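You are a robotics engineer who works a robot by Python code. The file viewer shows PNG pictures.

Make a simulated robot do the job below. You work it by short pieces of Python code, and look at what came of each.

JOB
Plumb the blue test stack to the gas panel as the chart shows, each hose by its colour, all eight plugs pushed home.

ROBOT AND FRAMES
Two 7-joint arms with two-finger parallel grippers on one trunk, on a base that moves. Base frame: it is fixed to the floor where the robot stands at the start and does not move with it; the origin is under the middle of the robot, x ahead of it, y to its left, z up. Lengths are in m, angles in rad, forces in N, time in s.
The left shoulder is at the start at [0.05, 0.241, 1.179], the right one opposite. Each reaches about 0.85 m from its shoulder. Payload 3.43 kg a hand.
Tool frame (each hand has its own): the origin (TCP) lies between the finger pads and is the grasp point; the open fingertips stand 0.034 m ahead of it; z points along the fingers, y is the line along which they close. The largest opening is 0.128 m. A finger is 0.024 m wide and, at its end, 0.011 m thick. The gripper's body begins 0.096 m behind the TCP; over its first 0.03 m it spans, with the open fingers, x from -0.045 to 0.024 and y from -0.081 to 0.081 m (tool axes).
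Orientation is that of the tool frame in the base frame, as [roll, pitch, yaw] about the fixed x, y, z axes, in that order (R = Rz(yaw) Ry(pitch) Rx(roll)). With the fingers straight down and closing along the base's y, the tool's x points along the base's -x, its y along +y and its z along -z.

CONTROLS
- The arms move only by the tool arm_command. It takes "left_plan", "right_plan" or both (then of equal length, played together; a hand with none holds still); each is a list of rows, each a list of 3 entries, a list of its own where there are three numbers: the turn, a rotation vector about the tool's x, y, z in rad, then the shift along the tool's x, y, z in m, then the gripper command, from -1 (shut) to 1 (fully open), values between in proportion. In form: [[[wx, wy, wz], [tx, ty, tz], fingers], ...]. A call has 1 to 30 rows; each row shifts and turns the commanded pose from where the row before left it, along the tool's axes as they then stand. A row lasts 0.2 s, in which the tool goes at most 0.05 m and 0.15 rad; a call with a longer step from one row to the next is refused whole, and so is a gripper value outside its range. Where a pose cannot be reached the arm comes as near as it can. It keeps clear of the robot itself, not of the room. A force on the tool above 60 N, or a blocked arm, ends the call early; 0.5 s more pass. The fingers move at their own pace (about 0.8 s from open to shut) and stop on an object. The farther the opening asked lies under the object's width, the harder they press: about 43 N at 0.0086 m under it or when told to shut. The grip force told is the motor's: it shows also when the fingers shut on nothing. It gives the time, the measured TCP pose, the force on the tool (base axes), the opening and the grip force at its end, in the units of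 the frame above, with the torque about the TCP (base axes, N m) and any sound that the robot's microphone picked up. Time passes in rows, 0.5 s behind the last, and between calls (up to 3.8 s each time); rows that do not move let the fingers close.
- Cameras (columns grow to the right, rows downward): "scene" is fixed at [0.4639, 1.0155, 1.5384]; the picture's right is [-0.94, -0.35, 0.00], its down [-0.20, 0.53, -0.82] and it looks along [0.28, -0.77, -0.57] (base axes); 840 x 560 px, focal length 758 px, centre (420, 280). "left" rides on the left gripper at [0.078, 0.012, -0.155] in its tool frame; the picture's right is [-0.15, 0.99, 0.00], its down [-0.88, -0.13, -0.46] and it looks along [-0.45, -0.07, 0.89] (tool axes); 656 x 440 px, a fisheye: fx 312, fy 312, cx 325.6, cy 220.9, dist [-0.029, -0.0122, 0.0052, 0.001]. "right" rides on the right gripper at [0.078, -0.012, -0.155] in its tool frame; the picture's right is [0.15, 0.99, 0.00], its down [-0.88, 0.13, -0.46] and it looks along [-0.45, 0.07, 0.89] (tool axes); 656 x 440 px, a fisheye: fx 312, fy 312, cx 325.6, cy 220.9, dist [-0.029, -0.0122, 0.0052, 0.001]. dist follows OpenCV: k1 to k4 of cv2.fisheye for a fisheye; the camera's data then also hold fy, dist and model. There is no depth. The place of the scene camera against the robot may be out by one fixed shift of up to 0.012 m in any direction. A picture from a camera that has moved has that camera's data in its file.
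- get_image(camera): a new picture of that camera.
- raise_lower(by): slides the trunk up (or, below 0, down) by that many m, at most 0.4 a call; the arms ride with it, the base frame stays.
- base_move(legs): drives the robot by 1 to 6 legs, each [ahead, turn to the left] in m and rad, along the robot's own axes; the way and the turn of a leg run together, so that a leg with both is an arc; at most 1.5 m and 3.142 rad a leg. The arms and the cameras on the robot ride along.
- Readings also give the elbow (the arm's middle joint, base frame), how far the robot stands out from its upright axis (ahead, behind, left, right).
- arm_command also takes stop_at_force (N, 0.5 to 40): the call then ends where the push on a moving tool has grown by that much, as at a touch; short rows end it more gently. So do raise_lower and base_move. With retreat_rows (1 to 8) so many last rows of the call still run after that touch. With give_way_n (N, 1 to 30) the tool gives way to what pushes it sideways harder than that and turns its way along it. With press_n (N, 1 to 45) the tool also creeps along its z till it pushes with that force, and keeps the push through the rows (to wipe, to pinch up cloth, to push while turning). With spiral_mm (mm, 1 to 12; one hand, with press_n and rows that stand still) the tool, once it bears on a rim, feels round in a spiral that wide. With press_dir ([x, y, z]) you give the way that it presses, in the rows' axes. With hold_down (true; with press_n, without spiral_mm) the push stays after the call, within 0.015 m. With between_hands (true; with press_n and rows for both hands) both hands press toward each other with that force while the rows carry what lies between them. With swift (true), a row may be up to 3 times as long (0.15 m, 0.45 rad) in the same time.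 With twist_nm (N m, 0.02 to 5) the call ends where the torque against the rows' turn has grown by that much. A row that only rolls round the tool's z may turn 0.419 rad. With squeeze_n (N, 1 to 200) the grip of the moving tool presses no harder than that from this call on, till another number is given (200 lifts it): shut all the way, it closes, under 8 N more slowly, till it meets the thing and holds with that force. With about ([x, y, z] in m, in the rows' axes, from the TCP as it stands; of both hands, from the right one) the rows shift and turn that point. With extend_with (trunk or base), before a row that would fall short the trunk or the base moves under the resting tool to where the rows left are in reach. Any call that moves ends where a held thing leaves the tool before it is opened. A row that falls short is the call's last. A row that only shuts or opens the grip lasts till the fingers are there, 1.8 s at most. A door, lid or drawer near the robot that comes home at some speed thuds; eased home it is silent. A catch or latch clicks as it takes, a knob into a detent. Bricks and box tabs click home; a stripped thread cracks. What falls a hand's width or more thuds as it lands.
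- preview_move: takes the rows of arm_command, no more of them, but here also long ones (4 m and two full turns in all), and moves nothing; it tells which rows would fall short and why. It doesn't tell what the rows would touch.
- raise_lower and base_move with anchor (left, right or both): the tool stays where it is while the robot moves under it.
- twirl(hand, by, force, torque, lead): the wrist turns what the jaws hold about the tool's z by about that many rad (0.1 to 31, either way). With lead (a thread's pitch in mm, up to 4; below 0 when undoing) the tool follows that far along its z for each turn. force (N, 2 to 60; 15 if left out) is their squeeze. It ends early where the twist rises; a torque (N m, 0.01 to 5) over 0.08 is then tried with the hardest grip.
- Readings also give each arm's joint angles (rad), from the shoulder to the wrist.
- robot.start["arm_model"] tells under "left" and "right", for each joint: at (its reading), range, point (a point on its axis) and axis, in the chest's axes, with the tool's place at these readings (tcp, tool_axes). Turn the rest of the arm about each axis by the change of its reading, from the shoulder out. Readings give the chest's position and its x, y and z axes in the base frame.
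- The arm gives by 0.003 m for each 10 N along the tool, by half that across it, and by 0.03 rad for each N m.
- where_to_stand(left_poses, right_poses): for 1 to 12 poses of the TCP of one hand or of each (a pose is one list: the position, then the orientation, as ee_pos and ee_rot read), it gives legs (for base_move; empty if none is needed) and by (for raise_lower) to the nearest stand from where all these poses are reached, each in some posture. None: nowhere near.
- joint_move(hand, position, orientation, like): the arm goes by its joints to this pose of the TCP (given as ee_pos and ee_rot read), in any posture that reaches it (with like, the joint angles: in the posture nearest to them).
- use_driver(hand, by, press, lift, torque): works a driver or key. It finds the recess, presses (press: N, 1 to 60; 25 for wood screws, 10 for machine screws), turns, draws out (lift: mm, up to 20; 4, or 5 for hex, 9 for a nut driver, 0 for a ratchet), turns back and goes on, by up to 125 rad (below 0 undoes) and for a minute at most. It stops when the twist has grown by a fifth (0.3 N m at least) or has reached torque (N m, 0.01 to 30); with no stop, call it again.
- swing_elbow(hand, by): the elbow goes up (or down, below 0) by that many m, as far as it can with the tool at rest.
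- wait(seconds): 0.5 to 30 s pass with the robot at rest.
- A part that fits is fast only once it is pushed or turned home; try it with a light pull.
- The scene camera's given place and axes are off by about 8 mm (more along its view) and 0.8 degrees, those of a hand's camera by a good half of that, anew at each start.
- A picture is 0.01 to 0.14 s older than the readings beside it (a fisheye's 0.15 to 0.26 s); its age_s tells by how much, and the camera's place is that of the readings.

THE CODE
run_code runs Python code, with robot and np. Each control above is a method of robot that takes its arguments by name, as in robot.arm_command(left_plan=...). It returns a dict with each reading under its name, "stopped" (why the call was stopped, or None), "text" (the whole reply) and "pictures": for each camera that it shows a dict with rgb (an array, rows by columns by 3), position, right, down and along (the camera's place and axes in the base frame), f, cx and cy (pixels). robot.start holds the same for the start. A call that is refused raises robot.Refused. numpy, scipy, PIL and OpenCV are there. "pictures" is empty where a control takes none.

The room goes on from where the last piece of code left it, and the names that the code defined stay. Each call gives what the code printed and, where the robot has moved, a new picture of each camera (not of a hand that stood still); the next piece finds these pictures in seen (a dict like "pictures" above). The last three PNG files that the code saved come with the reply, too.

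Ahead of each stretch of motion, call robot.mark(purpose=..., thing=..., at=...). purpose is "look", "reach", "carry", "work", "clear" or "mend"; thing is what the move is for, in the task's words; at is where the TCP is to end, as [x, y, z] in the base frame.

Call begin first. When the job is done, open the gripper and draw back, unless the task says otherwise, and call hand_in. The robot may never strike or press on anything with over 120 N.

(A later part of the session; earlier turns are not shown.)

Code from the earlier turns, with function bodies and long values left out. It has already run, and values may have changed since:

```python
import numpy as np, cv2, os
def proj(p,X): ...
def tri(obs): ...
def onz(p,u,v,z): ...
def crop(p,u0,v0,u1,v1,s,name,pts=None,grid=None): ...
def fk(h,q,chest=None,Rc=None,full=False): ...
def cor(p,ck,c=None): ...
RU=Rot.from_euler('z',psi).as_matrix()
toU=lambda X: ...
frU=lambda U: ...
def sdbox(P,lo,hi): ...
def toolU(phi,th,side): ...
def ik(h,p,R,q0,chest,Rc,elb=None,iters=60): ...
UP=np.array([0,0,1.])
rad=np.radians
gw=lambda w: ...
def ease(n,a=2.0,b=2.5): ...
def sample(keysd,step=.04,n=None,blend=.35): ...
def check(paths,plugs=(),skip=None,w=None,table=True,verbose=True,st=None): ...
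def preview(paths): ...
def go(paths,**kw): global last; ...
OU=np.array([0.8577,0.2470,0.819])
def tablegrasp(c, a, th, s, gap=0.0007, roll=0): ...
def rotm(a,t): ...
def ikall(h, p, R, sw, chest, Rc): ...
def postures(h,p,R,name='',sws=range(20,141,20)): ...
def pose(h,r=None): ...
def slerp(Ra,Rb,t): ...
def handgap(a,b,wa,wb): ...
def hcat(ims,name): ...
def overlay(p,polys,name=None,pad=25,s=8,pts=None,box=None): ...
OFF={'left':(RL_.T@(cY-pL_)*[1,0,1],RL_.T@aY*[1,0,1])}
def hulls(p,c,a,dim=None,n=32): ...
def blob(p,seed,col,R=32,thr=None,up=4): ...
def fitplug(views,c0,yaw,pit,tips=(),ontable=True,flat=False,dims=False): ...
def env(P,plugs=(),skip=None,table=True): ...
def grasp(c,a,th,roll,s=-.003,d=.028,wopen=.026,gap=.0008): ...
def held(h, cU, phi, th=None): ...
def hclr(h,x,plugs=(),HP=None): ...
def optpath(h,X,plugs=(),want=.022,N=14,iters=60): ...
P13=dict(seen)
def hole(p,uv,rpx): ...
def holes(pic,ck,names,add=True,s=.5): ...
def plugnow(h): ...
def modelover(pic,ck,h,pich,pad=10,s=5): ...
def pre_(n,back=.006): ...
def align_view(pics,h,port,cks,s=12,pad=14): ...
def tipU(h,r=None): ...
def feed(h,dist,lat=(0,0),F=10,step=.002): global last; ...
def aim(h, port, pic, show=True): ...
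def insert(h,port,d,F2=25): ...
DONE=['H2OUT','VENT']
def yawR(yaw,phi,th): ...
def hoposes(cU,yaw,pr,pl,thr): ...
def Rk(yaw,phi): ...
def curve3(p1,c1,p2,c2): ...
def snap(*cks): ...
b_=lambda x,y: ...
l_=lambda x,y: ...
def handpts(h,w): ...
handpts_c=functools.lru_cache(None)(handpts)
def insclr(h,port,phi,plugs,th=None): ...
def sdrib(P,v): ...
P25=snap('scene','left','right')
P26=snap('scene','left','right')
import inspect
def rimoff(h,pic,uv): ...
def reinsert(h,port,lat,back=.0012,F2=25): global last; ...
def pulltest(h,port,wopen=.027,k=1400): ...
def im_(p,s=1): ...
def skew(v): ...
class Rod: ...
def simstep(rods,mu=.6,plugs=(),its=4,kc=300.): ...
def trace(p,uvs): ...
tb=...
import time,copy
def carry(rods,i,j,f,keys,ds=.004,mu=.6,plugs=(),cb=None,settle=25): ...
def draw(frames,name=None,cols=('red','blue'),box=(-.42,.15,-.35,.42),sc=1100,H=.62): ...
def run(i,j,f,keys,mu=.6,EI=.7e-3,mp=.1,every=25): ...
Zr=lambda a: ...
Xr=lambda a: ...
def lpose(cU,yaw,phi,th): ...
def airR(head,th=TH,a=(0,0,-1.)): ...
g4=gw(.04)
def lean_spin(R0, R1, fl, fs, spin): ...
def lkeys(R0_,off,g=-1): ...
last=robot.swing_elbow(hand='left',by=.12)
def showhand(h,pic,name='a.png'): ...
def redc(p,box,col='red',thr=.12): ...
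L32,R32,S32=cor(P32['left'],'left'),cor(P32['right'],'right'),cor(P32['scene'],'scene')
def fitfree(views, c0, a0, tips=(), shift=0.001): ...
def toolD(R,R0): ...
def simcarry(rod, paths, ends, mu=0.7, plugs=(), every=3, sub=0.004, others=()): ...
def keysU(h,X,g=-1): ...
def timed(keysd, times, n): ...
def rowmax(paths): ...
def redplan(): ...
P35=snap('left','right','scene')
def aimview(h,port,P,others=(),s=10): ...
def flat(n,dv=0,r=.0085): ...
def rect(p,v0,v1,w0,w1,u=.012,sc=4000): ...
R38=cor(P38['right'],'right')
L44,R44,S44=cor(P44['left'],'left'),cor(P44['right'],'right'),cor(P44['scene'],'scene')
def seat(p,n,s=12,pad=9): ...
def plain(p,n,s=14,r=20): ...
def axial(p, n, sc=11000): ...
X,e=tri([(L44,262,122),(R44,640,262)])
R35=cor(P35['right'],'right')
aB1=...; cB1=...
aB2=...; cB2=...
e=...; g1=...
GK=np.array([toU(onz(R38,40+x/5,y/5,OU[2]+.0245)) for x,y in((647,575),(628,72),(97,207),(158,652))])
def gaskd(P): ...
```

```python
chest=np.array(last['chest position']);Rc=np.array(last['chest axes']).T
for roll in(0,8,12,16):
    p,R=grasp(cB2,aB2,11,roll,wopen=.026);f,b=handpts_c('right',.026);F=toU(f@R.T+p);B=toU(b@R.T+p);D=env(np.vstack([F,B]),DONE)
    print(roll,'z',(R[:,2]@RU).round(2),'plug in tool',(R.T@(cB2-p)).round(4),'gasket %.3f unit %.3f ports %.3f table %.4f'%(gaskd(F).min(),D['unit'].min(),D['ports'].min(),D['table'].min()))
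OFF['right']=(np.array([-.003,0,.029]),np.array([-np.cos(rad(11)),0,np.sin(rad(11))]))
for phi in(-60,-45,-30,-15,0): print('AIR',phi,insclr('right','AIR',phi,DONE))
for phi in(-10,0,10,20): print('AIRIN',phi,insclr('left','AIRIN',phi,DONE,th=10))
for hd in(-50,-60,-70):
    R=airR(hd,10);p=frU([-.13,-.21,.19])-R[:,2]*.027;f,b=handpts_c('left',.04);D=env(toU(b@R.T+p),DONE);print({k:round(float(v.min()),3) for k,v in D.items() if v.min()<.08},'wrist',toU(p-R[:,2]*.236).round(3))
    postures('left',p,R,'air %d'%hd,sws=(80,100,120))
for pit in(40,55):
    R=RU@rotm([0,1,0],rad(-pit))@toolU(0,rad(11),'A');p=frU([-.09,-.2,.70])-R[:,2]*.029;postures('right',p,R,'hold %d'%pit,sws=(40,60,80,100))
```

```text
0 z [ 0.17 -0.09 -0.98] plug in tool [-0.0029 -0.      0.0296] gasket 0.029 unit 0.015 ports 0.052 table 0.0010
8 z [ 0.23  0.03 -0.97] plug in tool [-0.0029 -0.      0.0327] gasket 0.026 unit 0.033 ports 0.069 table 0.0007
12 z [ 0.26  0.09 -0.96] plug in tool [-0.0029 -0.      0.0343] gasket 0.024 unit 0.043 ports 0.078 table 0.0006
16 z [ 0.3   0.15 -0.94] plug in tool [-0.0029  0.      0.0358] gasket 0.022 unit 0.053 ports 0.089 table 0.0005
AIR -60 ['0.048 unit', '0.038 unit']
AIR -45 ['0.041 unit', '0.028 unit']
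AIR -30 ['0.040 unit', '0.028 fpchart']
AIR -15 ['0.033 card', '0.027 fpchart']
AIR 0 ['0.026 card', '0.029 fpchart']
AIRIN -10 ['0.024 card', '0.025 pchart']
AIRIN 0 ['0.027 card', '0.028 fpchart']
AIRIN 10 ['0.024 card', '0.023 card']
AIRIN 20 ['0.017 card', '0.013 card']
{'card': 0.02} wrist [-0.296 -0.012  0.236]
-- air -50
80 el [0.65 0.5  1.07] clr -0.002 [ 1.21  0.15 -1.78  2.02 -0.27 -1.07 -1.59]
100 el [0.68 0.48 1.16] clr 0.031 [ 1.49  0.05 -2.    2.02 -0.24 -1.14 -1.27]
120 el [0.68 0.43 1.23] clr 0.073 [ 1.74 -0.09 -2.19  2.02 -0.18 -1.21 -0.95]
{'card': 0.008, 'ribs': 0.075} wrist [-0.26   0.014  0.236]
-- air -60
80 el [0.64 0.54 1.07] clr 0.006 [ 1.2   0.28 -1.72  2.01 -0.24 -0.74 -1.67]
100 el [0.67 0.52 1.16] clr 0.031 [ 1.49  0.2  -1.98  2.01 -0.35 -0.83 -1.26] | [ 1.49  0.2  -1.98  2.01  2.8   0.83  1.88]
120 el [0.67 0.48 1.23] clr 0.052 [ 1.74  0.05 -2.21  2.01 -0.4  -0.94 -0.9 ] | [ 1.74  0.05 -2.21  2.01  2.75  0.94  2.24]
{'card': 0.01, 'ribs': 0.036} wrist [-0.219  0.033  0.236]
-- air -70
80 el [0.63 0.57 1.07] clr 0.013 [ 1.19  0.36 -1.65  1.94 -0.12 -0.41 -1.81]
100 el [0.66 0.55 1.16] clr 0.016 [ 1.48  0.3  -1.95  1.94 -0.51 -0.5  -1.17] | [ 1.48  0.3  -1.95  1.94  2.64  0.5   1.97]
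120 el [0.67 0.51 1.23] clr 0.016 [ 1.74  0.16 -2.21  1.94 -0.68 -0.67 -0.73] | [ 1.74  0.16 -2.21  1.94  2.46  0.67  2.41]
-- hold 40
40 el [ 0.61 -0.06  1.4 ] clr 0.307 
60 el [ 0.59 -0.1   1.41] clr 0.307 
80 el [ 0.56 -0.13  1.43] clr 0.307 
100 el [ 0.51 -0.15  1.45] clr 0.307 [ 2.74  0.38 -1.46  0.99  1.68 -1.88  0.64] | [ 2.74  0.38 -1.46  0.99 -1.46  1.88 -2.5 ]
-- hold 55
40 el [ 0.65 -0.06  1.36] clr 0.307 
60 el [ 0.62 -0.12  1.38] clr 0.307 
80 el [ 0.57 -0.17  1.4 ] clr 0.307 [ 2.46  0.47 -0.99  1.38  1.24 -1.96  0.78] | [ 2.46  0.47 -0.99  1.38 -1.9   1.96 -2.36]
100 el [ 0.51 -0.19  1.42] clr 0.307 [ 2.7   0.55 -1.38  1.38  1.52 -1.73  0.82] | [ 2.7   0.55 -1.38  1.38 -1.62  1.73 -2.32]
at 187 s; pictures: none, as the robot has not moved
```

```python
def holdR(pit,yaw): return RU@rotm([0,0,1],rad(yaw))@rotm([0,1,0],rad(-pit))@toolU(0,rad(11),'A')
for pit,yaw,u in((60,-10,-.07),(70,-10,-.09),(70,0,-.09),(80,-10,-.1)):
    R=holdR(pit,yaw);p=frU([u,-.235,.705])-R[:,2]*.029;print(toU(p-R[:,2]*.236).round(2));postures('right',p,R,'hold %d %d'%(pit,yaw),sws=(60,80,100))
gB2=grasp(cB2,aB2,11,-3 if False else 3,wopen=.026);RB=gB2[1];offR=RB.T@(cB2-gB2[0]);print(offR)
Rhold=holdR(68,-10)
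BK=[([.022,-.222,.016],0),([.022,-.205,.10],.02),([-.02,-.185,.28],.2),([-.06,-.175,.48],.55),([-.08,-.19,.63],.87),([-.09,-.235,.705],1)]
blue=Rod(tb,EI=.8e-3,mp=.09)
for _ in range(10): simstep([blue])
fr=[];cnt=[0];gm=[1]
def cb(rs):
    gm[0]=min(gm[0],(gaskd(rs[0].P())-rs[0].r).min())
    if cnt[0]%22==0: fr.append([rs[0].nodes()])
    cnt[0]+=1
carry([blue],0,blue.m-1,.4,[(c,RU.T@slerp(RB,Rhold,f)@RB.T@RU) for c,f in BK],ds=.003,mu=.7,cb=cb,settle=120);fr.append([blue.nodes()])
print('gasket gap %.4f'%gm[0],blue.plug(0));draw(fr,'a.png',cols=('blue',),box=(-.42,.15,-.35,.15),H=.76)
```

```text
[-0.32 -0.19  0.79]
-- hold 60 -10
60 el [ 0.63 -0.12  1.36] clr 0.307 
80 el [ 0.59 -0.17  1.39] clr 0.307 [ 2.4   0.46 -0.98  1.43  1.02 -2.    0.8 ] | [ 2.4   0.46 -0.98  1.43 -2.12  2.   -2.34]
100 el [ 0.53 -0.19  1.42] clr 0.307 [ 2.64  0.55 -1.37  1.43  1.31 -1.78  0.9 ] | [ 2.64  0.55 -1.37  1.43 -1.83  1.78 -2.25]
[-0.35 -0.19  0.75]
-- hold 70 -10
60 el [ 0.65 -0.12  1.34] clr 0.307 
80 el [ 0.6  -0.18  1.37] clr 0.307 
100 el [ 0.54 -0.21  1.39] clr 0.307 [ 2.57  0.63 -1.25  1.67  1.16 -1.8   0.99] | [ 2.57  0.63 -1.25  1.67 -1.98  1.8  -2.16]
[-0.35 -0.23  0.75]
-- hold 70 0
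60 el [ 0.61 -0.19  1.34] clr 0.307 [ 2.23  0.57 -0.73  1.7   0.97 -1.94  0.74] | [ 2.23  0.57 -0.73  1.7  -2.17  1.94 -2.4 ]
80 el [ 0.54 -0.24  1.37] clr 0.307 [ 2.49  0.73 -1.13  1.7   1.23 -1.7   0.86] | [ 2.49  0.73 -1.13  1.7  -1.91  1.7  -2.28]
100 el [ 0.47 -0.25  1.39] clr 0.307 [ 2.84  0.78 -1.6   1.7   1.46 -1.44  0.92] | [ 2.84  0.78 -1.6   1.7  -1.68  1.44 -2.22]
[-0.36 -0.19  0.7 ]
-- hold 80 -10
60 el [ 0.66 -0.12  1.31] clr 0.307 
80 el [ 0.62 -0.18  1.34] clr 0.307 [ 2.21  0.53 -0.81  1.87  0.72 -2.01  0.85] | [ 2.21  0.53 -0.81  1.87 -2.42  2.01 -2.29]
100 el [ 0.55 -0.23  1.37] clr 0.307 [ 2.49  0.68 -1.18  1.87  0.99 -1.79  1.05] | [ 2.49  0.68 -1.18  1.87 -2.15  1.79 -2.09]
[-0.0029  0.      0.0308]
gasket gap 0.0173 (array([-0.107 , -0.2023,  0.1646]), array([ 0.0333,  0.0944, -0.995 ]))
at 187 s; pictures: a.png
```

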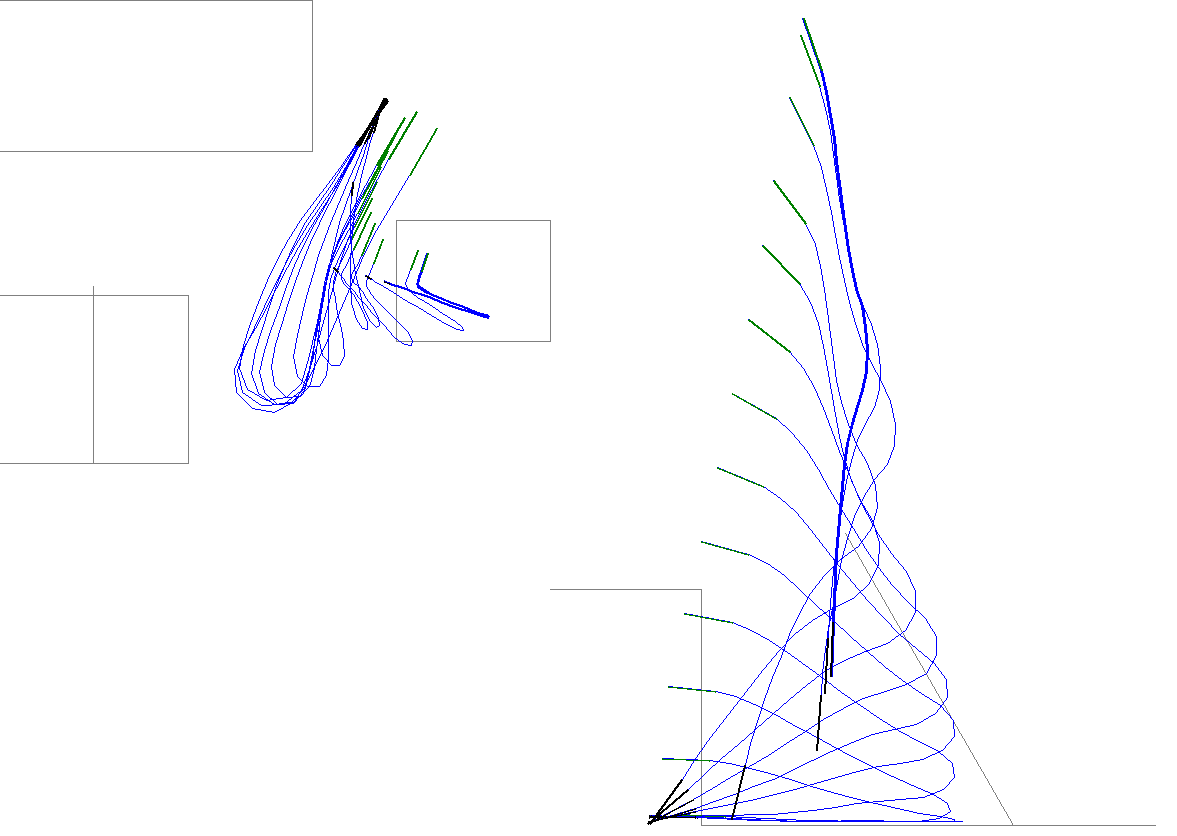

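```python
def endq(paths,st):
    st=dict(st)
    for h,ps in paths.items():
        q=np.array(st[h+'_joint angles'])
        for p,R,g in ps: q,e,pts=ik(h,p,R,q,chest,Rc)
        st[h+'_joint angles']=q
    return st
P45=snap('left','right');pr,Rr=pose('right');pl,Rl=pose('left');g28=gw(.028);g26=gw(.026)
KR=[(pr-Rr[:,2]*.024,Rr,g28),(*held('right',[-.034,.04,.19],-3,7),g28),(*lpose([-.04,-.11,.215],-12,-6,8),g28),(*lpose([-.012,-.222,.15],-26,-5,11),g28),(gB2[0]-RB[:,2]*.05,RB,g26)]
s1=timed({'right':[(pr,Rr,g28)]+KR},{'right':[0,.1,.25,.55,.82,1]},15);print(rowmax(s1));check(s1,DONE,skip='H2',verbose=False);preview(s1)
stA=endq({'right':s1['right']+[(*gB2,0)]},last)
Rhold=holdR(68,6)
BK=[([.022,-.222,.016],0),([.022,-.208,.09],.02),([.0,-.19,.28],.2),([-.02,-.18,.48],.55),([-.05,-.21,.63],.87),([-.10,-.285,.715],1)]
KR2=[(frU(c)-slerp(RB,Rhold,f)@offR,slerp(RB,Rhold,f),-1) for c,f in BK]
Ra=airR(-55,10);Rwait=airR(-58,28);pa=frU([-.12,-.255,.175])-Ra[:,2]*.027
KL2=[(*lpose([-.06,.22,.32],-8,22,6),g4),(frU([-.12,.06,.36]),slerp(Rl,Rwait,.55),gw(.05)),(frU([-.17,-.135,.27]),Rwait,gw(.06))]
s2=timed({'right':[(*gB2,-1)]+KR2,'left':[(pl,Rl,g28)]+KL2},{'right':[0,.05,.15,.38,.62,.83,1],'left':[0,.2,.6,1]},30);print(rowmax(s2))
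check({'right':s2['right']},DONE,st=stA,w=.015,verbose=False);check({'left':s2['left'][::2]},DONE,st=stA)
stB=endq(s2,stA)
s3=sample({'left':[s2['left'][-1],(pa-Ra[:,2]*.045+UP*.012,slerp(Rwait,Ra,.85),gw(.05)),(pa,Ra,gw(.036))]},step=.03);check(s3,DONE,st=stB)
```

```text
{'right': (np.float64(0.088), np.float64(0.043))}
right min body 0.017 fing 0.005 arm 0.049 ikerr 0.0000 end q [ 1.2   0.71 -1.21  1.72  1.13 -1.63  1.39] elbow [ 0.6335 -0.2133  1.099 ]
15 rows: every row is in reach
{'right': (np.float64(0.078), np.float64(0.031)), 'left': (np.float64(0.148), np.float64(0.022))}
right min body -0.004 fing 0.001 arm 0.046 ikerr 0.0000 end q [ 2.25  0.82 -0.74  1.75  1.24 -1.83  0.67] elbow [ 0.5654 -0.2465  1.3318]
l 0 [-0.045  0.293  0.262] body 0.075 card fing 0.043 unit arm 0.146 pchart e 0.000 [ 2.13  1.09 -1.93  1.61  2.06 -1.48  0.52]
l 1 [-0.048  0.28   0.288] body 0.097 card fing 0.055 unit arm 0.161 pchart e 0.000 [ 2.16  1.06 -1.9   1.6   2.1  -1.52  0.49]
l 2 [-0.054  0.259  0.324] body 0.119 pchart fing 0.059 card arm 0.181 pchart e 0.000 [ 2.2   1.02 -1.86  1.58  2.16 -1.56  0.49]
l 3 [-0.06   0.235  0.345] body 0.133 pchart fing 0.062 card arm 0.193 pchart e 0.000 [ 2.22  0.98 -1.83  1.57  2.21 -1.57  0.53]
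l 4 [-0.068  0.209  0.35 ] body 0.139 pchart fing 0.057 card arm 0.196 pchart e 0.000 [ 2.22  0.96 -1.82  1.6   2.26 -1.54  0.63]
l 5 [-0.078  0.18   0.354] body 0.137 card fing 0.050 card arm 0.200 pchart e 0.000 [ 2.22  0.95 -1.83  1.64  2.33 -1.48  0.83]
l 6 [-0.089  0.15   0.357] body 0.129 card fing 0.048 card arm 0.206 pchart e 0.000 [ 2.24  0.95 -1.84  1.71  2.39 -1.37  1.11]
l 7 [-0.101  0.118  0.359] body 0.120 card fing 0.045 card arm 0.209 card e 0.000 [ 2.26  0.97 -1.87  1.81  2.43 -1.22  1.43]
l 8 [-0.112  0.086  0.36 ] body 0.123 card fing 0.047 card arm 0.207 card e 0.000 [ 2.3   0.97 -1.91  1.92  2.43 -1.05  1.75]
l 9 [-0.122  0.054  0.36 ] body 0.123 card fing 0.053 card arm 0.202 card e 0.000 [ 2.34  0.95 -1.95  2.03  2.41 -0.87  2.03]
l 10 [-0.131  0.021  0.355] body 0.117 card fing 0.056 card arm 0.191 card e 0.000 [ 2.39  0.9  -2.01  2.13  2.35 -0.67  2.31]
l 11 [-0.14  -0.013  0.343] body 0.107 card fing 0.055 card arm 0.177 card e 0.000 [ 2.48  0.8  -2.14  2.23  2.25 -0.42  2.64]
l 12 [-0.149 -0.048  0.326] body 0.089 card fing 0.053 card arm 0.163 card e 0.000 [ 2.67  0.54 -2.37  2.31  2.2  -0.04  2.98]
l 13 [-0.158 -0.083  0.305] body 0.078 card fing 0.048 card arm 0.151 card e 0.000 [ 2.77  0.22 -2.46  2.36  2.53  0.31  2.98]
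l 14 [-0.166 -0.119  0.281] body 0.051 card fing 0.050 card arm 0.144 card e 0.000 [ 2.76 -0.01 -2.4   2.37  2.84  0.54  2.98]
l 15 [-0.17  -0.135  0.27 ] body 0.046 card fing 0.057 card arm 0.143 card e 0.044 [ 2.76 -0.12 -2.37  2.36  2.84  0.64  2.98]
left min body 0.046 fing 0.043 arm 0.143 ikerr 0.0438 end q [ 2.76 -0.12 -2.37  2.36  2.84  0.64  2.98] elbow [0.4997 0.4    1.4607]
l 0 [-0.17  -0.135  0.27 ] body 0.046 card fing 0.057 card arm 0.143 card e 0.044 [ 2.76 -0.12 -2.37  2.36  2.84  0.64  2.98]
l 1 [-0.169 -0.142  0.262] body 0.040 card fing 0.058 card arm 0.136 card e 0.048 [ 2.72 -0.18 -2.38  2.36  2.84  0.72  2.98]
l 2 [-0.166 -0.159  0.243] body 0.030 card fing 0.060 card arm 0.123 card e 0.059 [ 2.64 -0.29 -2.39  2.33  2.84  0.91  2.98]
l 3 [-0.164 -0.177  0.223] body 0.029 card fing 0.062 card arm 0.107 card e 0.065 [ 2.52 -0.38 -2.4   2.28  2.84  1.09  2.98]
l 4 [-0.16  -0.195  0.203] body 0.027 card fing 0.072 card arm 0.091 card e 0.061 [ 2.04 -0.15 -2.28  2.19  2.84  1.16  2.43]
l 5 [-0.148 -0.215  0.19 ] body 0.035 card fing 0.091 card arm 0.063 card e 0.034 [ 1.74 -0.03 -2.15  2.08  2.84  1.11  2.13]
l 6 [-0.139 -0.228  0.182] body 0.049 card fing 0.105 card arm 0.041 card e 0.020 [ 1.6   0.   -2.07  2.01  2.84  1.06  2.  ]
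l 7 [-0.135 -0.233  0.18 ] body 0.054 card fing 0.111 card arm 0.030 card e 0.013 [ 1.53  0.02 -2.03  1.98  2.84  1.04  1.94]
left min body 0.027 fing 0.057 arm 0.030 ikerr 0.0646 end q [ 1.53  0.02 -2.03  1.98  2.84  1.04  1.94] elbow [0.6792 0.4487 1.1612]
at 187 s; pictures: scene
```

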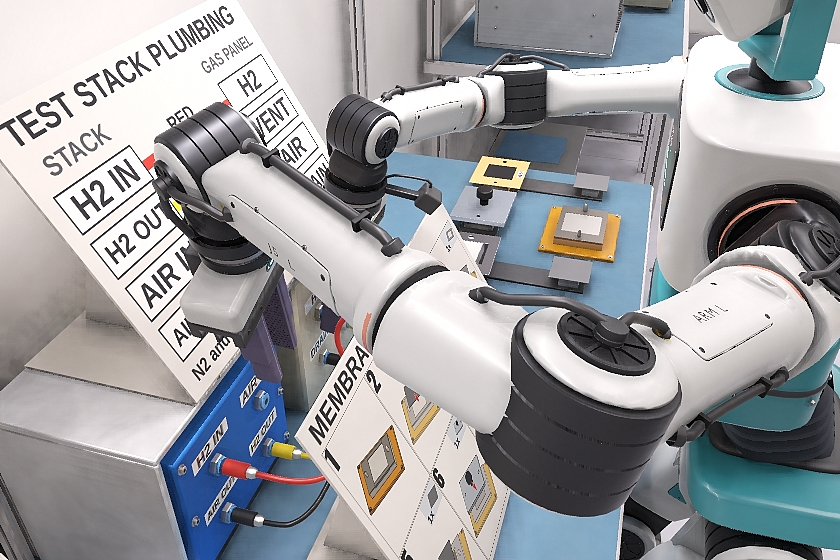

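```python
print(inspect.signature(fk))
def pick(h,p,R,sw,near):
    o=[x for x in ikall(h,p,R,rad(sw),chest,Rc) if x[1]>0];return min(o,key=lambda x:np.abs(x[0]-near).sum())[0]
def jpath(h,qs,n,gs):
    from scipy.interpolate import PchipInterpolator
    qs=np.array(qs);t=np.r_[0,np.cumsum(np.linalg.norm(np.diff(qs,axis=0),axis=1))];t/=t[-1];S=PchipInterpolator(t,qs)
    return [(*fk(h,S(x),chest,Rc)[:2],float(np.interp(x,t,gs))) for x in np.clip(np.r_[0,ease(n)],0,1)]
q0=np.array(last['left_joint angles'])
Ra=airR(-50,10);pa=frU([-.10,-.255,.185])-Ra[:,2]*.027;Rwait=airR(-45,25);pw=frU([-.15,-.16,.27])
qa=pick('left',pa,Ra,118,np.array([1.7,0,-2.2,2,-.3,-1,-1]));qw=pick('left',pw,Rwait,112,qa);print(qa.round(2),qw.round(2))
pm,Rm=lpose([-.06,.2,.33],-8,22,14);qm=ik('left',pm,Rm,q0,chest,Rc)[0]
pth=jpath('left',[q0,qm,qw,qa],26,[g28,g4,gw(.06),gw(.04)]);pth[0]=(pl,Rl,g28);print(rowmax({'left':pth}));check({'left':pth},DONE)
for p,R,g in pth[::3]: print(toU(p-R[:,2]*.236).round(3),(R[:,2]@RU).round(2))
```

```text
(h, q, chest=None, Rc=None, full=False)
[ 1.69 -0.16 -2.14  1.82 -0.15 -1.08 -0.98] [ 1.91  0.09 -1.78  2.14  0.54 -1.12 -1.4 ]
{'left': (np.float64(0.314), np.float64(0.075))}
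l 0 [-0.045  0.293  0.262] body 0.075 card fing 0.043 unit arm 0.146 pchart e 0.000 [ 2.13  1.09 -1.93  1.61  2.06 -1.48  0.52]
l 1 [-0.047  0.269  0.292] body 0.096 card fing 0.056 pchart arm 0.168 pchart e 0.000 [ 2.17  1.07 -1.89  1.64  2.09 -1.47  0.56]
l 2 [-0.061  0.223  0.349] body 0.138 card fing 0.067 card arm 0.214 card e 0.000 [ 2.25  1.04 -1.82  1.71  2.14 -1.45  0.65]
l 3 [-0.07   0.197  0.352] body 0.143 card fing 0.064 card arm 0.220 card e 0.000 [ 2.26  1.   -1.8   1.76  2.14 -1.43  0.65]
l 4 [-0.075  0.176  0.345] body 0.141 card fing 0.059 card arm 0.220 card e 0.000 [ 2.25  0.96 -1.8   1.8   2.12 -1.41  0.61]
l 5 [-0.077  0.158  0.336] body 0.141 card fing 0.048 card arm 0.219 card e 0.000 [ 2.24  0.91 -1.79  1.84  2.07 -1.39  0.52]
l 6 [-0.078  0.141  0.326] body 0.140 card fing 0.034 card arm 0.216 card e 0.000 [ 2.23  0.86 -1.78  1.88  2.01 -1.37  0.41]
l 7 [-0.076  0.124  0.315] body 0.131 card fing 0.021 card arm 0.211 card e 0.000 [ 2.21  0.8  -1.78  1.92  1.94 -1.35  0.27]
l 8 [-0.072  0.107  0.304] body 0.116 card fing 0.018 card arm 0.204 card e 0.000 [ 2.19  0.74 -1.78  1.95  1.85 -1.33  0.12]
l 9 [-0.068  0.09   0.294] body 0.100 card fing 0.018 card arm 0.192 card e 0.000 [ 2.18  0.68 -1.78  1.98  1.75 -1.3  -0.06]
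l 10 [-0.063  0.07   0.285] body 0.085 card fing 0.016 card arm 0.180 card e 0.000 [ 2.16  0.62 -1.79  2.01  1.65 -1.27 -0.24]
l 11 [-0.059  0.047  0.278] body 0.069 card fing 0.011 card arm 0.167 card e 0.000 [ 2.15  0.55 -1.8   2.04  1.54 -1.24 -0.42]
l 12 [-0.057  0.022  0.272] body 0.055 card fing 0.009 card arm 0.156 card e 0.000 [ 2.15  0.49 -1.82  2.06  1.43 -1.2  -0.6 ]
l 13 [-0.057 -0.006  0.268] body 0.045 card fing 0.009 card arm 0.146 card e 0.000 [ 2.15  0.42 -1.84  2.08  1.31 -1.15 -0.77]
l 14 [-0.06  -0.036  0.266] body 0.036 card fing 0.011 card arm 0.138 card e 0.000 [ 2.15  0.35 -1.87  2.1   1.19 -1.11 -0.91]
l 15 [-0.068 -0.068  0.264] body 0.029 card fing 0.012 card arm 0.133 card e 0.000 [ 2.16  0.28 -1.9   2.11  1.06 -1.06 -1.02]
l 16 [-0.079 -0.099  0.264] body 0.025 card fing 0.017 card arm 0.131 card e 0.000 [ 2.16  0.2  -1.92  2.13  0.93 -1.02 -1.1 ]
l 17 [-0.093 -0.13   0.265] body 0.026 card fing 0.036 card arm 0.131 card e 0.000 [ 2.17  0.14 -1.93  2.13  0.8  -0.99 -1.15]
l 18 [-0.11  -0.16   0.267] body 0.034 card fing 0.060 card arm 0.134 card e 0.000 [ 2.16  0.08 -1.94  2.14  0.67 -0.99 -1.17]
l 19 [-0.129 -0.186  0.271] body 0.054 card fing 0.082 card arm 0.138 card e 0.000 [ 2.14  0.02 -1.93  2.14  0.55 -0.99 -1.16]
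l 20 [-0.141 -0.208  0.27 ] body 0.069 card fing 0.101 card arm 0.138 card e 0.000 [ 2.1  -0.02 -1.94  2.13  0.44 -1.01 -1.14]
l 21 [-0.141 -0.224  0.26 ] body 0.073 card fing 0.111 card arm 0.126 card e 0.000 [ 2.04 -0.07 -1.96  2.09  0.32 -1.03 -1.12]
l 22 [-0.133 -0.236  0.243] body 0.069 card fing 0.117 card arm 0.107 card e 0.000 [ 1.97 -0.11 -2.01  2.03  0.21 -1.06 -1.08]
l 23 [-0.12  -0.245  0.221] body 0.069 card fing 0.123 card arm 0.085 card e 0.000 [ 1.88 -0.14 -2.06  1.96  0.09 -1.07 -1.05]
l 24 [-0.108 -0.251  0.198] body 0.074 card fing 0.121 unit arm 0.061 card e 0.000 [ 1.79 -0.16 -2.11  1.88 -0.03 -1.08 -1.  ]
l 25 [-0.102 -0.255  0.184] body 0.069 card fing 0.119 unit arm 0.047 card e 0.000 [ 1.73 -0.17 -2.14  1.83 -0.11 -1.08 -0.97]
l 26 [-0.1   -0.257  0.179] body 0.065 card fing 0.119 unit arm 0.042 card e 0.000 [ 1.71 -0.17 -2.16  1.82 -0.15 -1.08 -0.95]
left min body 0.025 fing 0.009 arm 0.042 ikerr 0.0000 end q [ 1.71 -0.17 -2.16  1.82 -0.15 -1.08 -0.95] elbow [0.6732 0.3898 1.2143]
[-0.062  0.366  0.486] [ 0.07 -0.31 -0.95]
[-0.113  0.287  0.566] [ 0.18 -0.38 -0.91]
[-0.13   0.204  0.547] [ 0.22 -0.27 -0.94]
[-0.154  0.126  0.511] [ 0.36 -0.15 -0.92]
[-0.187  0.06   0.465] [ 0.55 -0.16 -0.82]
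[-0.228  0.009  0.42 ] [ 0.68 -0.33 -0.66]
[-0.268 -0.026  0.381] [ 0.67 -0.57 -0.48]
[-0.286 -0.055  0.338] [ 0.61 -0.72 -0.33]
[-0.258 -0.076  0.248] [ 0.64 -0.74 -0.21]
at 187 s; pictures: none, as the robot has not moved
```

```python
gT=tablegrasp(cB2,aB2,0,-.0355,roll=4);RT=gT[1];offT=RT.T@(cB2-gT[0]);print(offT,RT.T@aB2)
f,b=handpts_c('right',.016);F=toU(f@RT.T+gT[0]);D=env(np.vstack([F,toU(b@RT.T+gT[0])]),DONE);print('gasket %.3f unit %.3f table %.4f'%(gaskd(F).min(),D['unit'].min(),D['table'].min()))
def simblue(phiR,phiL,cHO=(-.02,-.19,.36)):
    Rho=yawR(0,phiR,0);blue=Rod(tb,EI=.8e-3,mp=.09)
    for _ in range(10): simstep([blue])
    fr=[];cnt=[0];gm=[1]
    def cb(rs):
        gm[0]=min(gm[0],(gaskd(rs[0].P())-rs[0].r).min())
        if cnt[0]%22==0: fr.append([rs[0].nodes()])
        cnt[0]+=1
    Dm=lambda f:RU.T@slerp(RT,Rho,f)@RT.T@RU
    ks=[([.02,-.22,.014],Dm(0)),([.02,-.212,.09],Dm(.12)),([.0,-.2,.24],Dm(.6)),(cHO,Dm(1)),([-.03,-.17,.52],Xr((55-phiL)*.6)@Dm(1)),([-.09,-.16,.61],Xr(55-phiL)@Dm(1))]
    carry([blue],0,blue.m-1,.4,ks,ds=.003,mu=.7,cb=cb,settle=200);fr.append([blue.nodes()]);print(phiR,phiL,'gasket gap %.4f'%gm[0],[x.round(3) for x in blue.plug(0)]);return blue,fr
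ims=[];hangs={}
for a_,b_ in((-55,45),(-70,65)):
    hangs[a_,b_],fr=simblue(a_,b_);ims.append(draw(fr,cols=('blue',),box=(-.35,.12,-.33,.05),sc=900,H=.68))
hcat(ims,'a.png')
```

```text
[-0.0355 -0.      0.0285] [-1.      0.0001 -0.0012]
gasket 0.008 unit 0.024 table 0.0014
-55 45 gasket gap 0.0176 [array([-0.201, -0.128,  0.113]), array([-0.024,  0.098, -0.995])]
-70 65 gasket gap 0.0176 [array([-0.219, -0.143,  0.11 ]), array([-0.091,  0.046, -0.995])]
at 187 s; pictures: a.png
```

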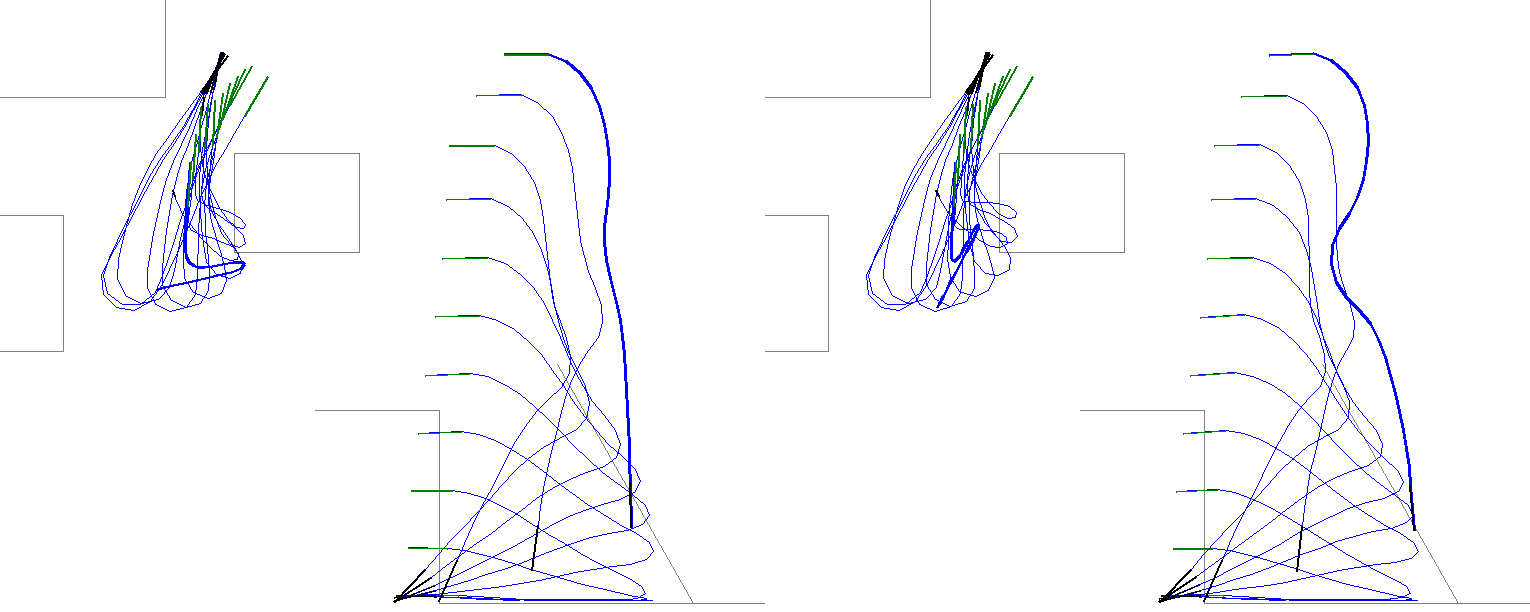

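```python
def blueplan(pL,pR,phiA):
    XL=[[-.06,-.12,.42,42,10],[-.04,-.065,.21,20,9],[-.037,.02,.19,12,7],[-.035,.12,.183,6,7],[-.036,.21,.162,2,8],[*pre_('AIRIN',.004),0]]
    Rm=held('right',[0,0,0],-50)[1];Rq=slerp(pR[1],Rm,.48)
    KR=[(frU([-.115,-.225,.155])-Rq@OFF['right'][0],Rq,-1)]+keysU('right',[[-.04,-.31,.18,-52,8],[-.035,-.33,.18,-45,10],[-.04,-.29,.175,(phiA-90)/3,10],[-.042,-.2,.16,(2*phiA-45)/3,10],[-.042,-.165,.15,phiA,10]])
    t=[0,.27,.54,.65,.77,.9,1];a=timed({'left':[(*pL,-1)]+keysU('left',XL),'right':[(*pR,-1)]+KR},{'left':t,'right':t},34)
    b=sample({'right':[a['right'][-1],*keysU('right',[[*pre_('AIR',.004),phiA]])]},n=5);return {'left':a['left']+[a['left'][-1]]*5,'right':a['right']+b['right'][1:]}
ims=[]
for key,phiA in(((-55,45),-45),((-70,65),-45)):
    rod=copy.deepcopy(hangs[key]);c,a=rod.plug(0);R=airR(92,10,RU@a);pR=(frU(c)-R@OFF['right'][0],R);pL=held('left',[-.09,-.16,.61],55)
    pth=blueplan(pL,pR,phiA);fr=simcarry(rod,pth,{'left':1,'right':0},plugs=DONE,mu=.5,sub=.002,every=3);ims.append(draw(fr,cols=('blue',),box=(-.38,.06,-.37,.32),sc=1000,H=.63))
ims[0].save('a.png');ims[1].save('b.png')
```

```text
lowest over racks 0.120
lowest over racks 0.119
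at 187 s; pictures: a.png, b.png
```

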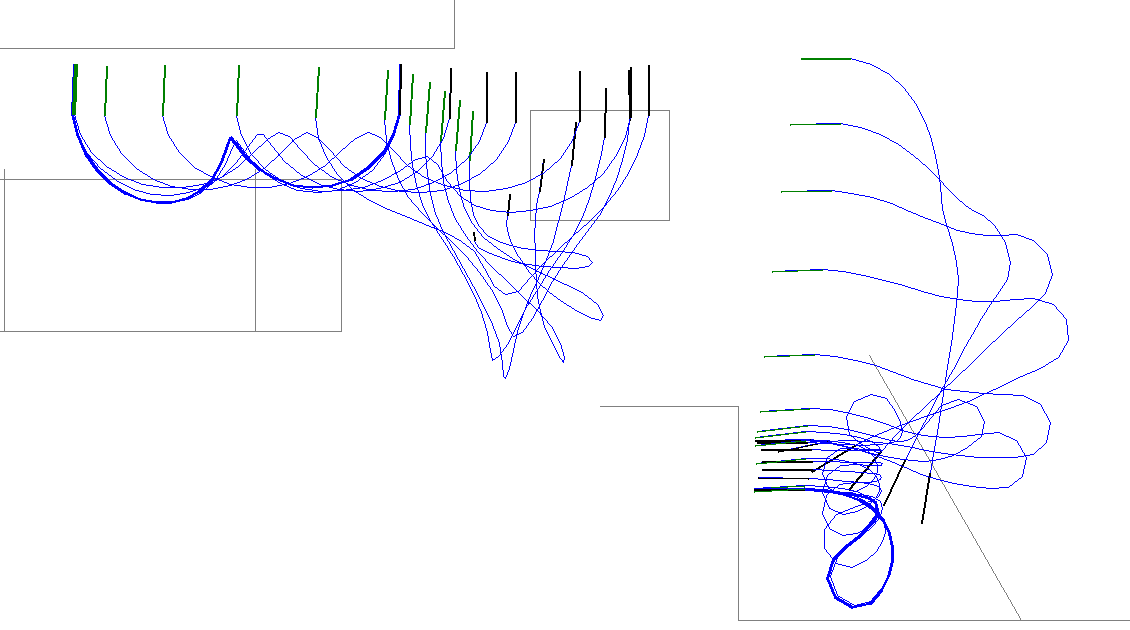

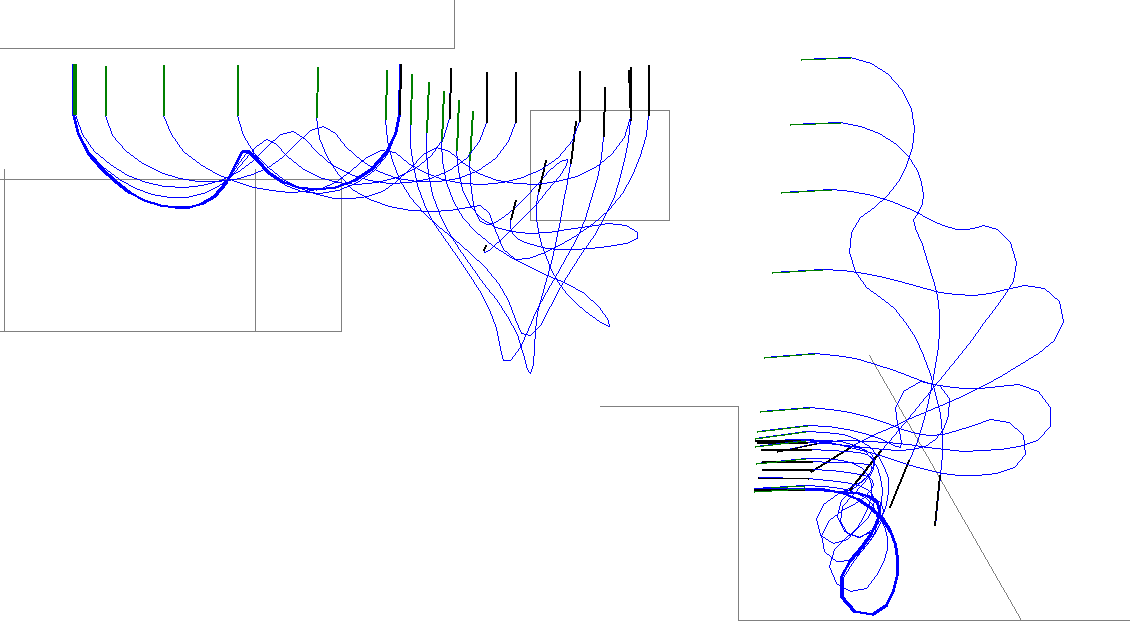

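```python
cHO=np.array([-.02,-.19,.36]);RhoR=yawR(0,-55,0);RhoL=yawR(0,45,10)
g18=gw(.018)
KR=[(pr-Rr[:,2]*.024,Rr,g28),(*held('right',[-.034,.04,.19],-3,7),g28),(*lpose([-.04,-.11,.21],-12,-5,5),gw(.022)),(*lpose([-.022,-.21,.14],-27,-5,0),g18),(gT[0]+UP*.035,RT,g18)]
pwL=frU(cHO+[-.003,0,0])-RhoL[:,2]*(.028+.075)
KL=[(*lpose([-.04,.2,.29],0,24,6),gw(.035)),(*lpose([-.04,.02,.36],0,36,8),g4),(pwL,RhoL,g4)]
s1=timed({'right':[(pr,Rr,g28)]+KR,'left':[(pl,Rl,g28)]+KL},{'right':[0,.1,.25,.55,.8,1],'left':[0,.35,.72,1]},17);print(rowmax(s1));check(s1,DONE,skip='H2',verbose=False);preview(s1)
print('gap',[round(handgap(a,b,.04,.028),3) for a,b in zip(s1['left'],s1['right'])])
print('gasket',min(gaskd(toU(handpts_c('right',.018)[0]@R.T+p)).min() for p,R,g in s1['right']))
```

```text
{'right': (np.float64(0.092), np.float64(0.038)), 'left': (np.float64(0.041), np.float64(0.039))}
right min body 0.015 fing 0.005 arm 0.049 ikerr 0.0000 end q [ 1.16  0.69 -1.17  1.6   1.28 -1.64  1.3 ] elbow [ 0.6348 -0.207   1.09  ]
left min body 0.075 fing 0.043 arm 0.146 ikerr 0.0000 end q [ 2.18  0.32 -1.69  1.4   2.32 -0.96  1.14] elbow [0.6132 0.5348 1.3528]
17 rows: every row is in reach
gap [np.float64(0.097), np.float64(0.094), np.float64(0.085), np.float64(0.082), np.float64(0.093), np.float64(0.1), np.float64(0.109), np.float64(0.118), np.float64(0.122), np.float64(0.12), np.float64(0.117), np.float64(0.118), np.float64(0.121), np.float64(0.124), np.float64(0.102), np.float64(0.078), np.float64(0.082), np.float64(0.083)]
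gasket 0.01434460337214825
at 187 s; pictures: scene
```

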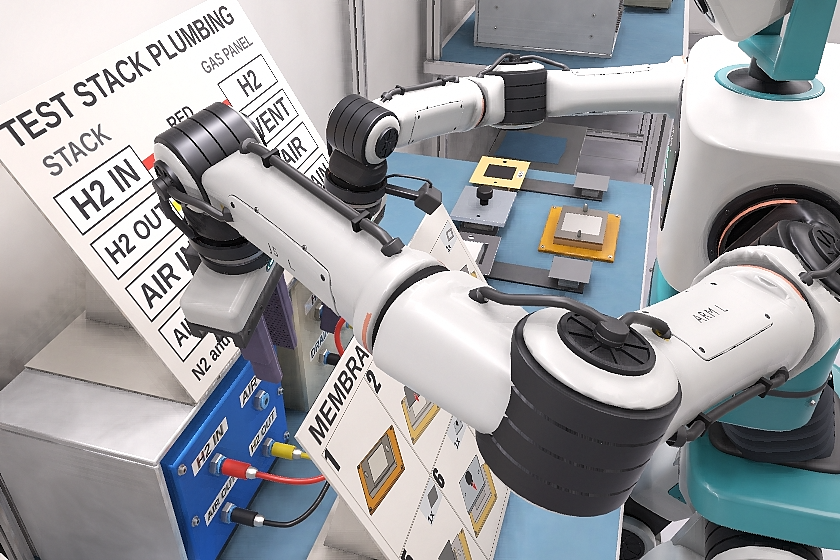

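```python
KL=[(*lpose([-.04,.2,.29],0,24,6),gw(.035)),(*lpose([-.04,.09,.35],0,33,8),g4),(*lpose([-.04,-.01,.39],0,40,9),g4)]
KR=[(pr-Rr[:,2]*.024,Rr,g28),(*held('right',[-.036,.04,.19],-3,7),g28),(*lpose([-.045,-.115,.215],-8,-5,5),gw(.022)),(*lpose([-.024,-.215,.15],-25,-6,0),g18),(gT[0]+UP*.035,RT,g18)]
s1=timed({'right':[(pr,Rr,g28)]+KR,'left':[(pl,Rl,g28)]+KL},{'right':[0,.1,.25,.55,.8,1],'left':[0,.4,.72,1]},17);print(rowmax(s1));check({'right':s1['right']},DONE,skip='H2');check({'left':s1['left']},DONE,verbose=False);preview(s1)
print('gap',min(handgap(a,b,.04,.028) for a,b in zip(s1['left'],s1['right'])))
```

```text
{'right': (np.float64(0.099), np.float64(0.038)), 'left': (np.float64(0.036), np.float64(0.026))}
r 0 [-0.021  0.08   0.157] body 0.026 card fing 0.005 plugs arm 0.049 card e 0.000 [ 1.48 -0.14 -1.34  1.14  1.21 -1.68  1.21]
r 1 [-0.022  0.08   0.163] body 0.031 pchart fing 0.005 plugs arm 0.053 card e 0.000 [ 1.49 -0.14 -1.33  1.14  1.22 -1.69  1.21]
r 2 [-0.024  0.08   0.177] body 0.040 pchart fing 0.009 plugs arm 0.064 card e 0.000 [ 1.51 -0.14 -1.32  1.15  1.23 -1.72  1.22]
r 3 [-0.031  0.072  0.195] body 0.050 card fing 0.022 plugs arm 0.079 card e 0.000 [ 1.53 -0.11 -1.29  1.19  1.26 -1.75  1.23]
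r 4 [-0.04   0.051  0.213] body 0.054 card fing 0.036 unit arm 0.097 card e 0.000 [ 1.53 -0.03 -1.24  1.29  1.32 -1.8   1.25]
r 5 [-0.043  0.025  0.223] body 0.062 card fing 0.039 unit arm 0.114 card e 0.000 [ 1.53  0.04 -1.2   1.37  1.35 -1.83  1.26]
r 6 [-0.045 -0.007  0.23 ] body 0.069 card fing 0.040 unit arm 0.130 card e 0.000 [ 1.52  0.14 -1.17  1.45  1.38 -1.85  1.27]
r 7 [-0.046 -0.044  0.237] body 0.077 card fing 0.040 unit arm 0.146 pchart e 0.000 [ 1.51  0.25 -1.14  1.54  1.41 -1.88  1.28]
r 8 [-0.047 -0.082  0.241] body 0.084 pchart fing 0.041 unit arm 0.149 pchart e 0.000 [ 1.5   0.35 -1.11  1.61  1.43 -1.9   1.28]
r 9 [-0.048 -0.116  0.243] body 0.086 pchart fing 0.041 unit arm 0.154 pchart e 0.000 [ 1.48  0.44 -1.09  1.65  1.46 -1.91  1.28]
r 10 [-0.044 -0.148  0.237] body 0.086 pchart fing 0.036 unit arm 0.157 pchart e 0.000 [ 1.46  0.52 -1.07  1.67  1.47 -1.91  1.28]
r 11 [-0.036 -0.182  0.22 ] body 0.075 pchart fing 0.035 unit arm 0.157 pchart e 0.000 [ 1.41  0.6  -1.06  1.66  1.46 -1.89  1.28]
r 12 [-0.028 -0.208  0.198] body 0.081 pchart fing 0.050 unit arm 0.158 pchart e 0.000 [ 1.37  0.66 -1.06  1.63  1.44 -1.86  1.29]
r 13 [-0.025 -0.218  0.174] body 0.066 unit fing 0.058 unit arm 0.154 pchart e 0.000 [ 1.32  0.68 -1.07  1.62  1.42 -1.81  1.3 ]
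r 14 [-0.025 -0.22   0.145] body 0.038 unit fing 0.061 unit arm 0.143 unit e 0.000 [ 1.27  0.69 -1.09  1.63  1.38 -1.77  1.3 ]
r 15 [-0.025 -0.221  0.108] body 0.017 unit fing 0.038 rack arm 0.112 unit e 0.000 [ 1.21  0.69 -1.13  1.62  1.33 -1.71  1.31]
r 16 [-0.024 -0.221  0.082] body 0.018 unit fing 0.013 rack arm 0.091 unit e 0.000 [ 1.18  0.69 -1.15  1.61  1.29 -1.66  1.3 ]
r 17 [-0.024 -0.221  0.072] body 0.018 unit fing 0.007 rack arm 0.083 unit e 0.000 [ 1.16  0.69 -1.16  1.6   1.28 -1.65  1.3 ]
right min body 0.017 fing 0.005 arm 0.049 ikerr 0.0000 end q [ 1.16  0.69 -1.16  1.6   1.28 -1.65  1.3 ] elbow [ 0.6347 -0.2068  1.0894]
left min body 0.075 fing 0.043 arm 0.146 ikerr 0.0000 end q [ 2.19  0.62 -1.72  1.57  2.33 -1.12  1.01] elbow [0.5771 0.6201 1.3336]
17 rows: every row is in reach
gap 0.08529155427369259
at 187 s; pictures: scene
```

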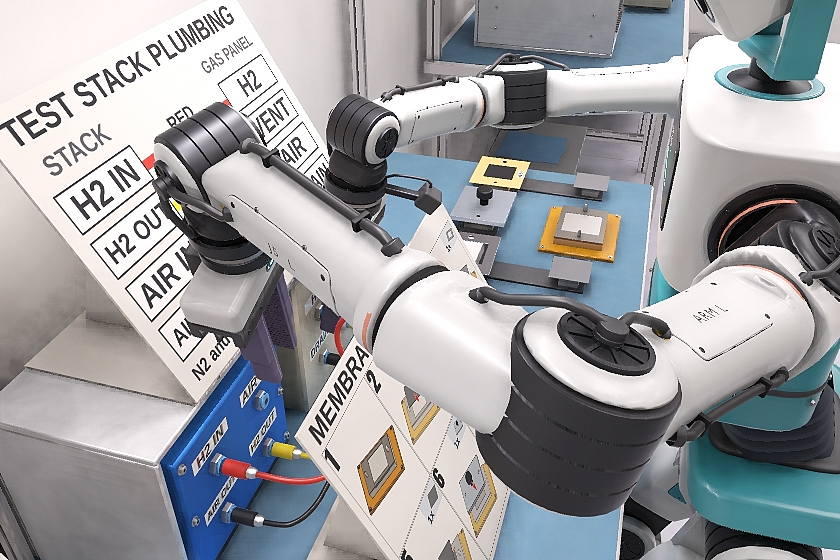

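```python
robot.mark(purpose='reach',thing='blue hose',at=s1['right'][-1][0].tolist())
r=go(s1);P46=snap('left','right','scene');R46=cor(P46['right'],'right')
def proj_f(h,pic,pR,w):
    out=[]
    for s in(1,-1): out.append(np.array([proj(pic,pR[0]+pR[1]@[x,s*(w/2+y),.034]) for x,y in((.012,0),(.012,.011),(-.012,.011),(-.012,0))]))
    return out
overlay(R46,hulls(R46,cB2,aB2)+proj_f('right',R46,gT,.016)+[proj(R46,np.array([frU(g) for g in GK]))],'a.png',s=7,box=(240,90,400,250))
```

```text
stopped: None t 190.7
right [0.8397 0.023  0.8917] U [-0.0316 -0.2225  0.0727] F [0.1, 0.0, 0.5] M [0.05, 0.01, -0.01] w 0.0182 g 0.0 q [1.353, 0.737, -1.44, 1.618, 1.433, -1.504, 1.339] el [0.6394, -0.2161, 1.1319]
left [0.8112 0.2521 1.2325] U [-0.0461  0.0079  0.4135] F [0.1, 0.5, 0.0] M [0.0, -0.01, -0.01] w 0.0391 g 0.1 q [2.192, 0.621, -1.712, 1.569, 2.328, -1.126, 1.005] el [0.5759, 0.6174, 1.3356]
  > left joints allow a turn about the tool's z of: [4.189, -2.269]
  > right joints allow a turn about the tool's z of: [1.571, -4.363]
  > stops so far: 1
right err [-0.007  -0.0019  0.0011] [-0.004  0.013  0.003]
left err [-0.0017  0.      0.0023] [ 0.002 -0.002 -0.004]
box 240 90 7
at 191 s; pictures: scene, right, left, a.png
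```

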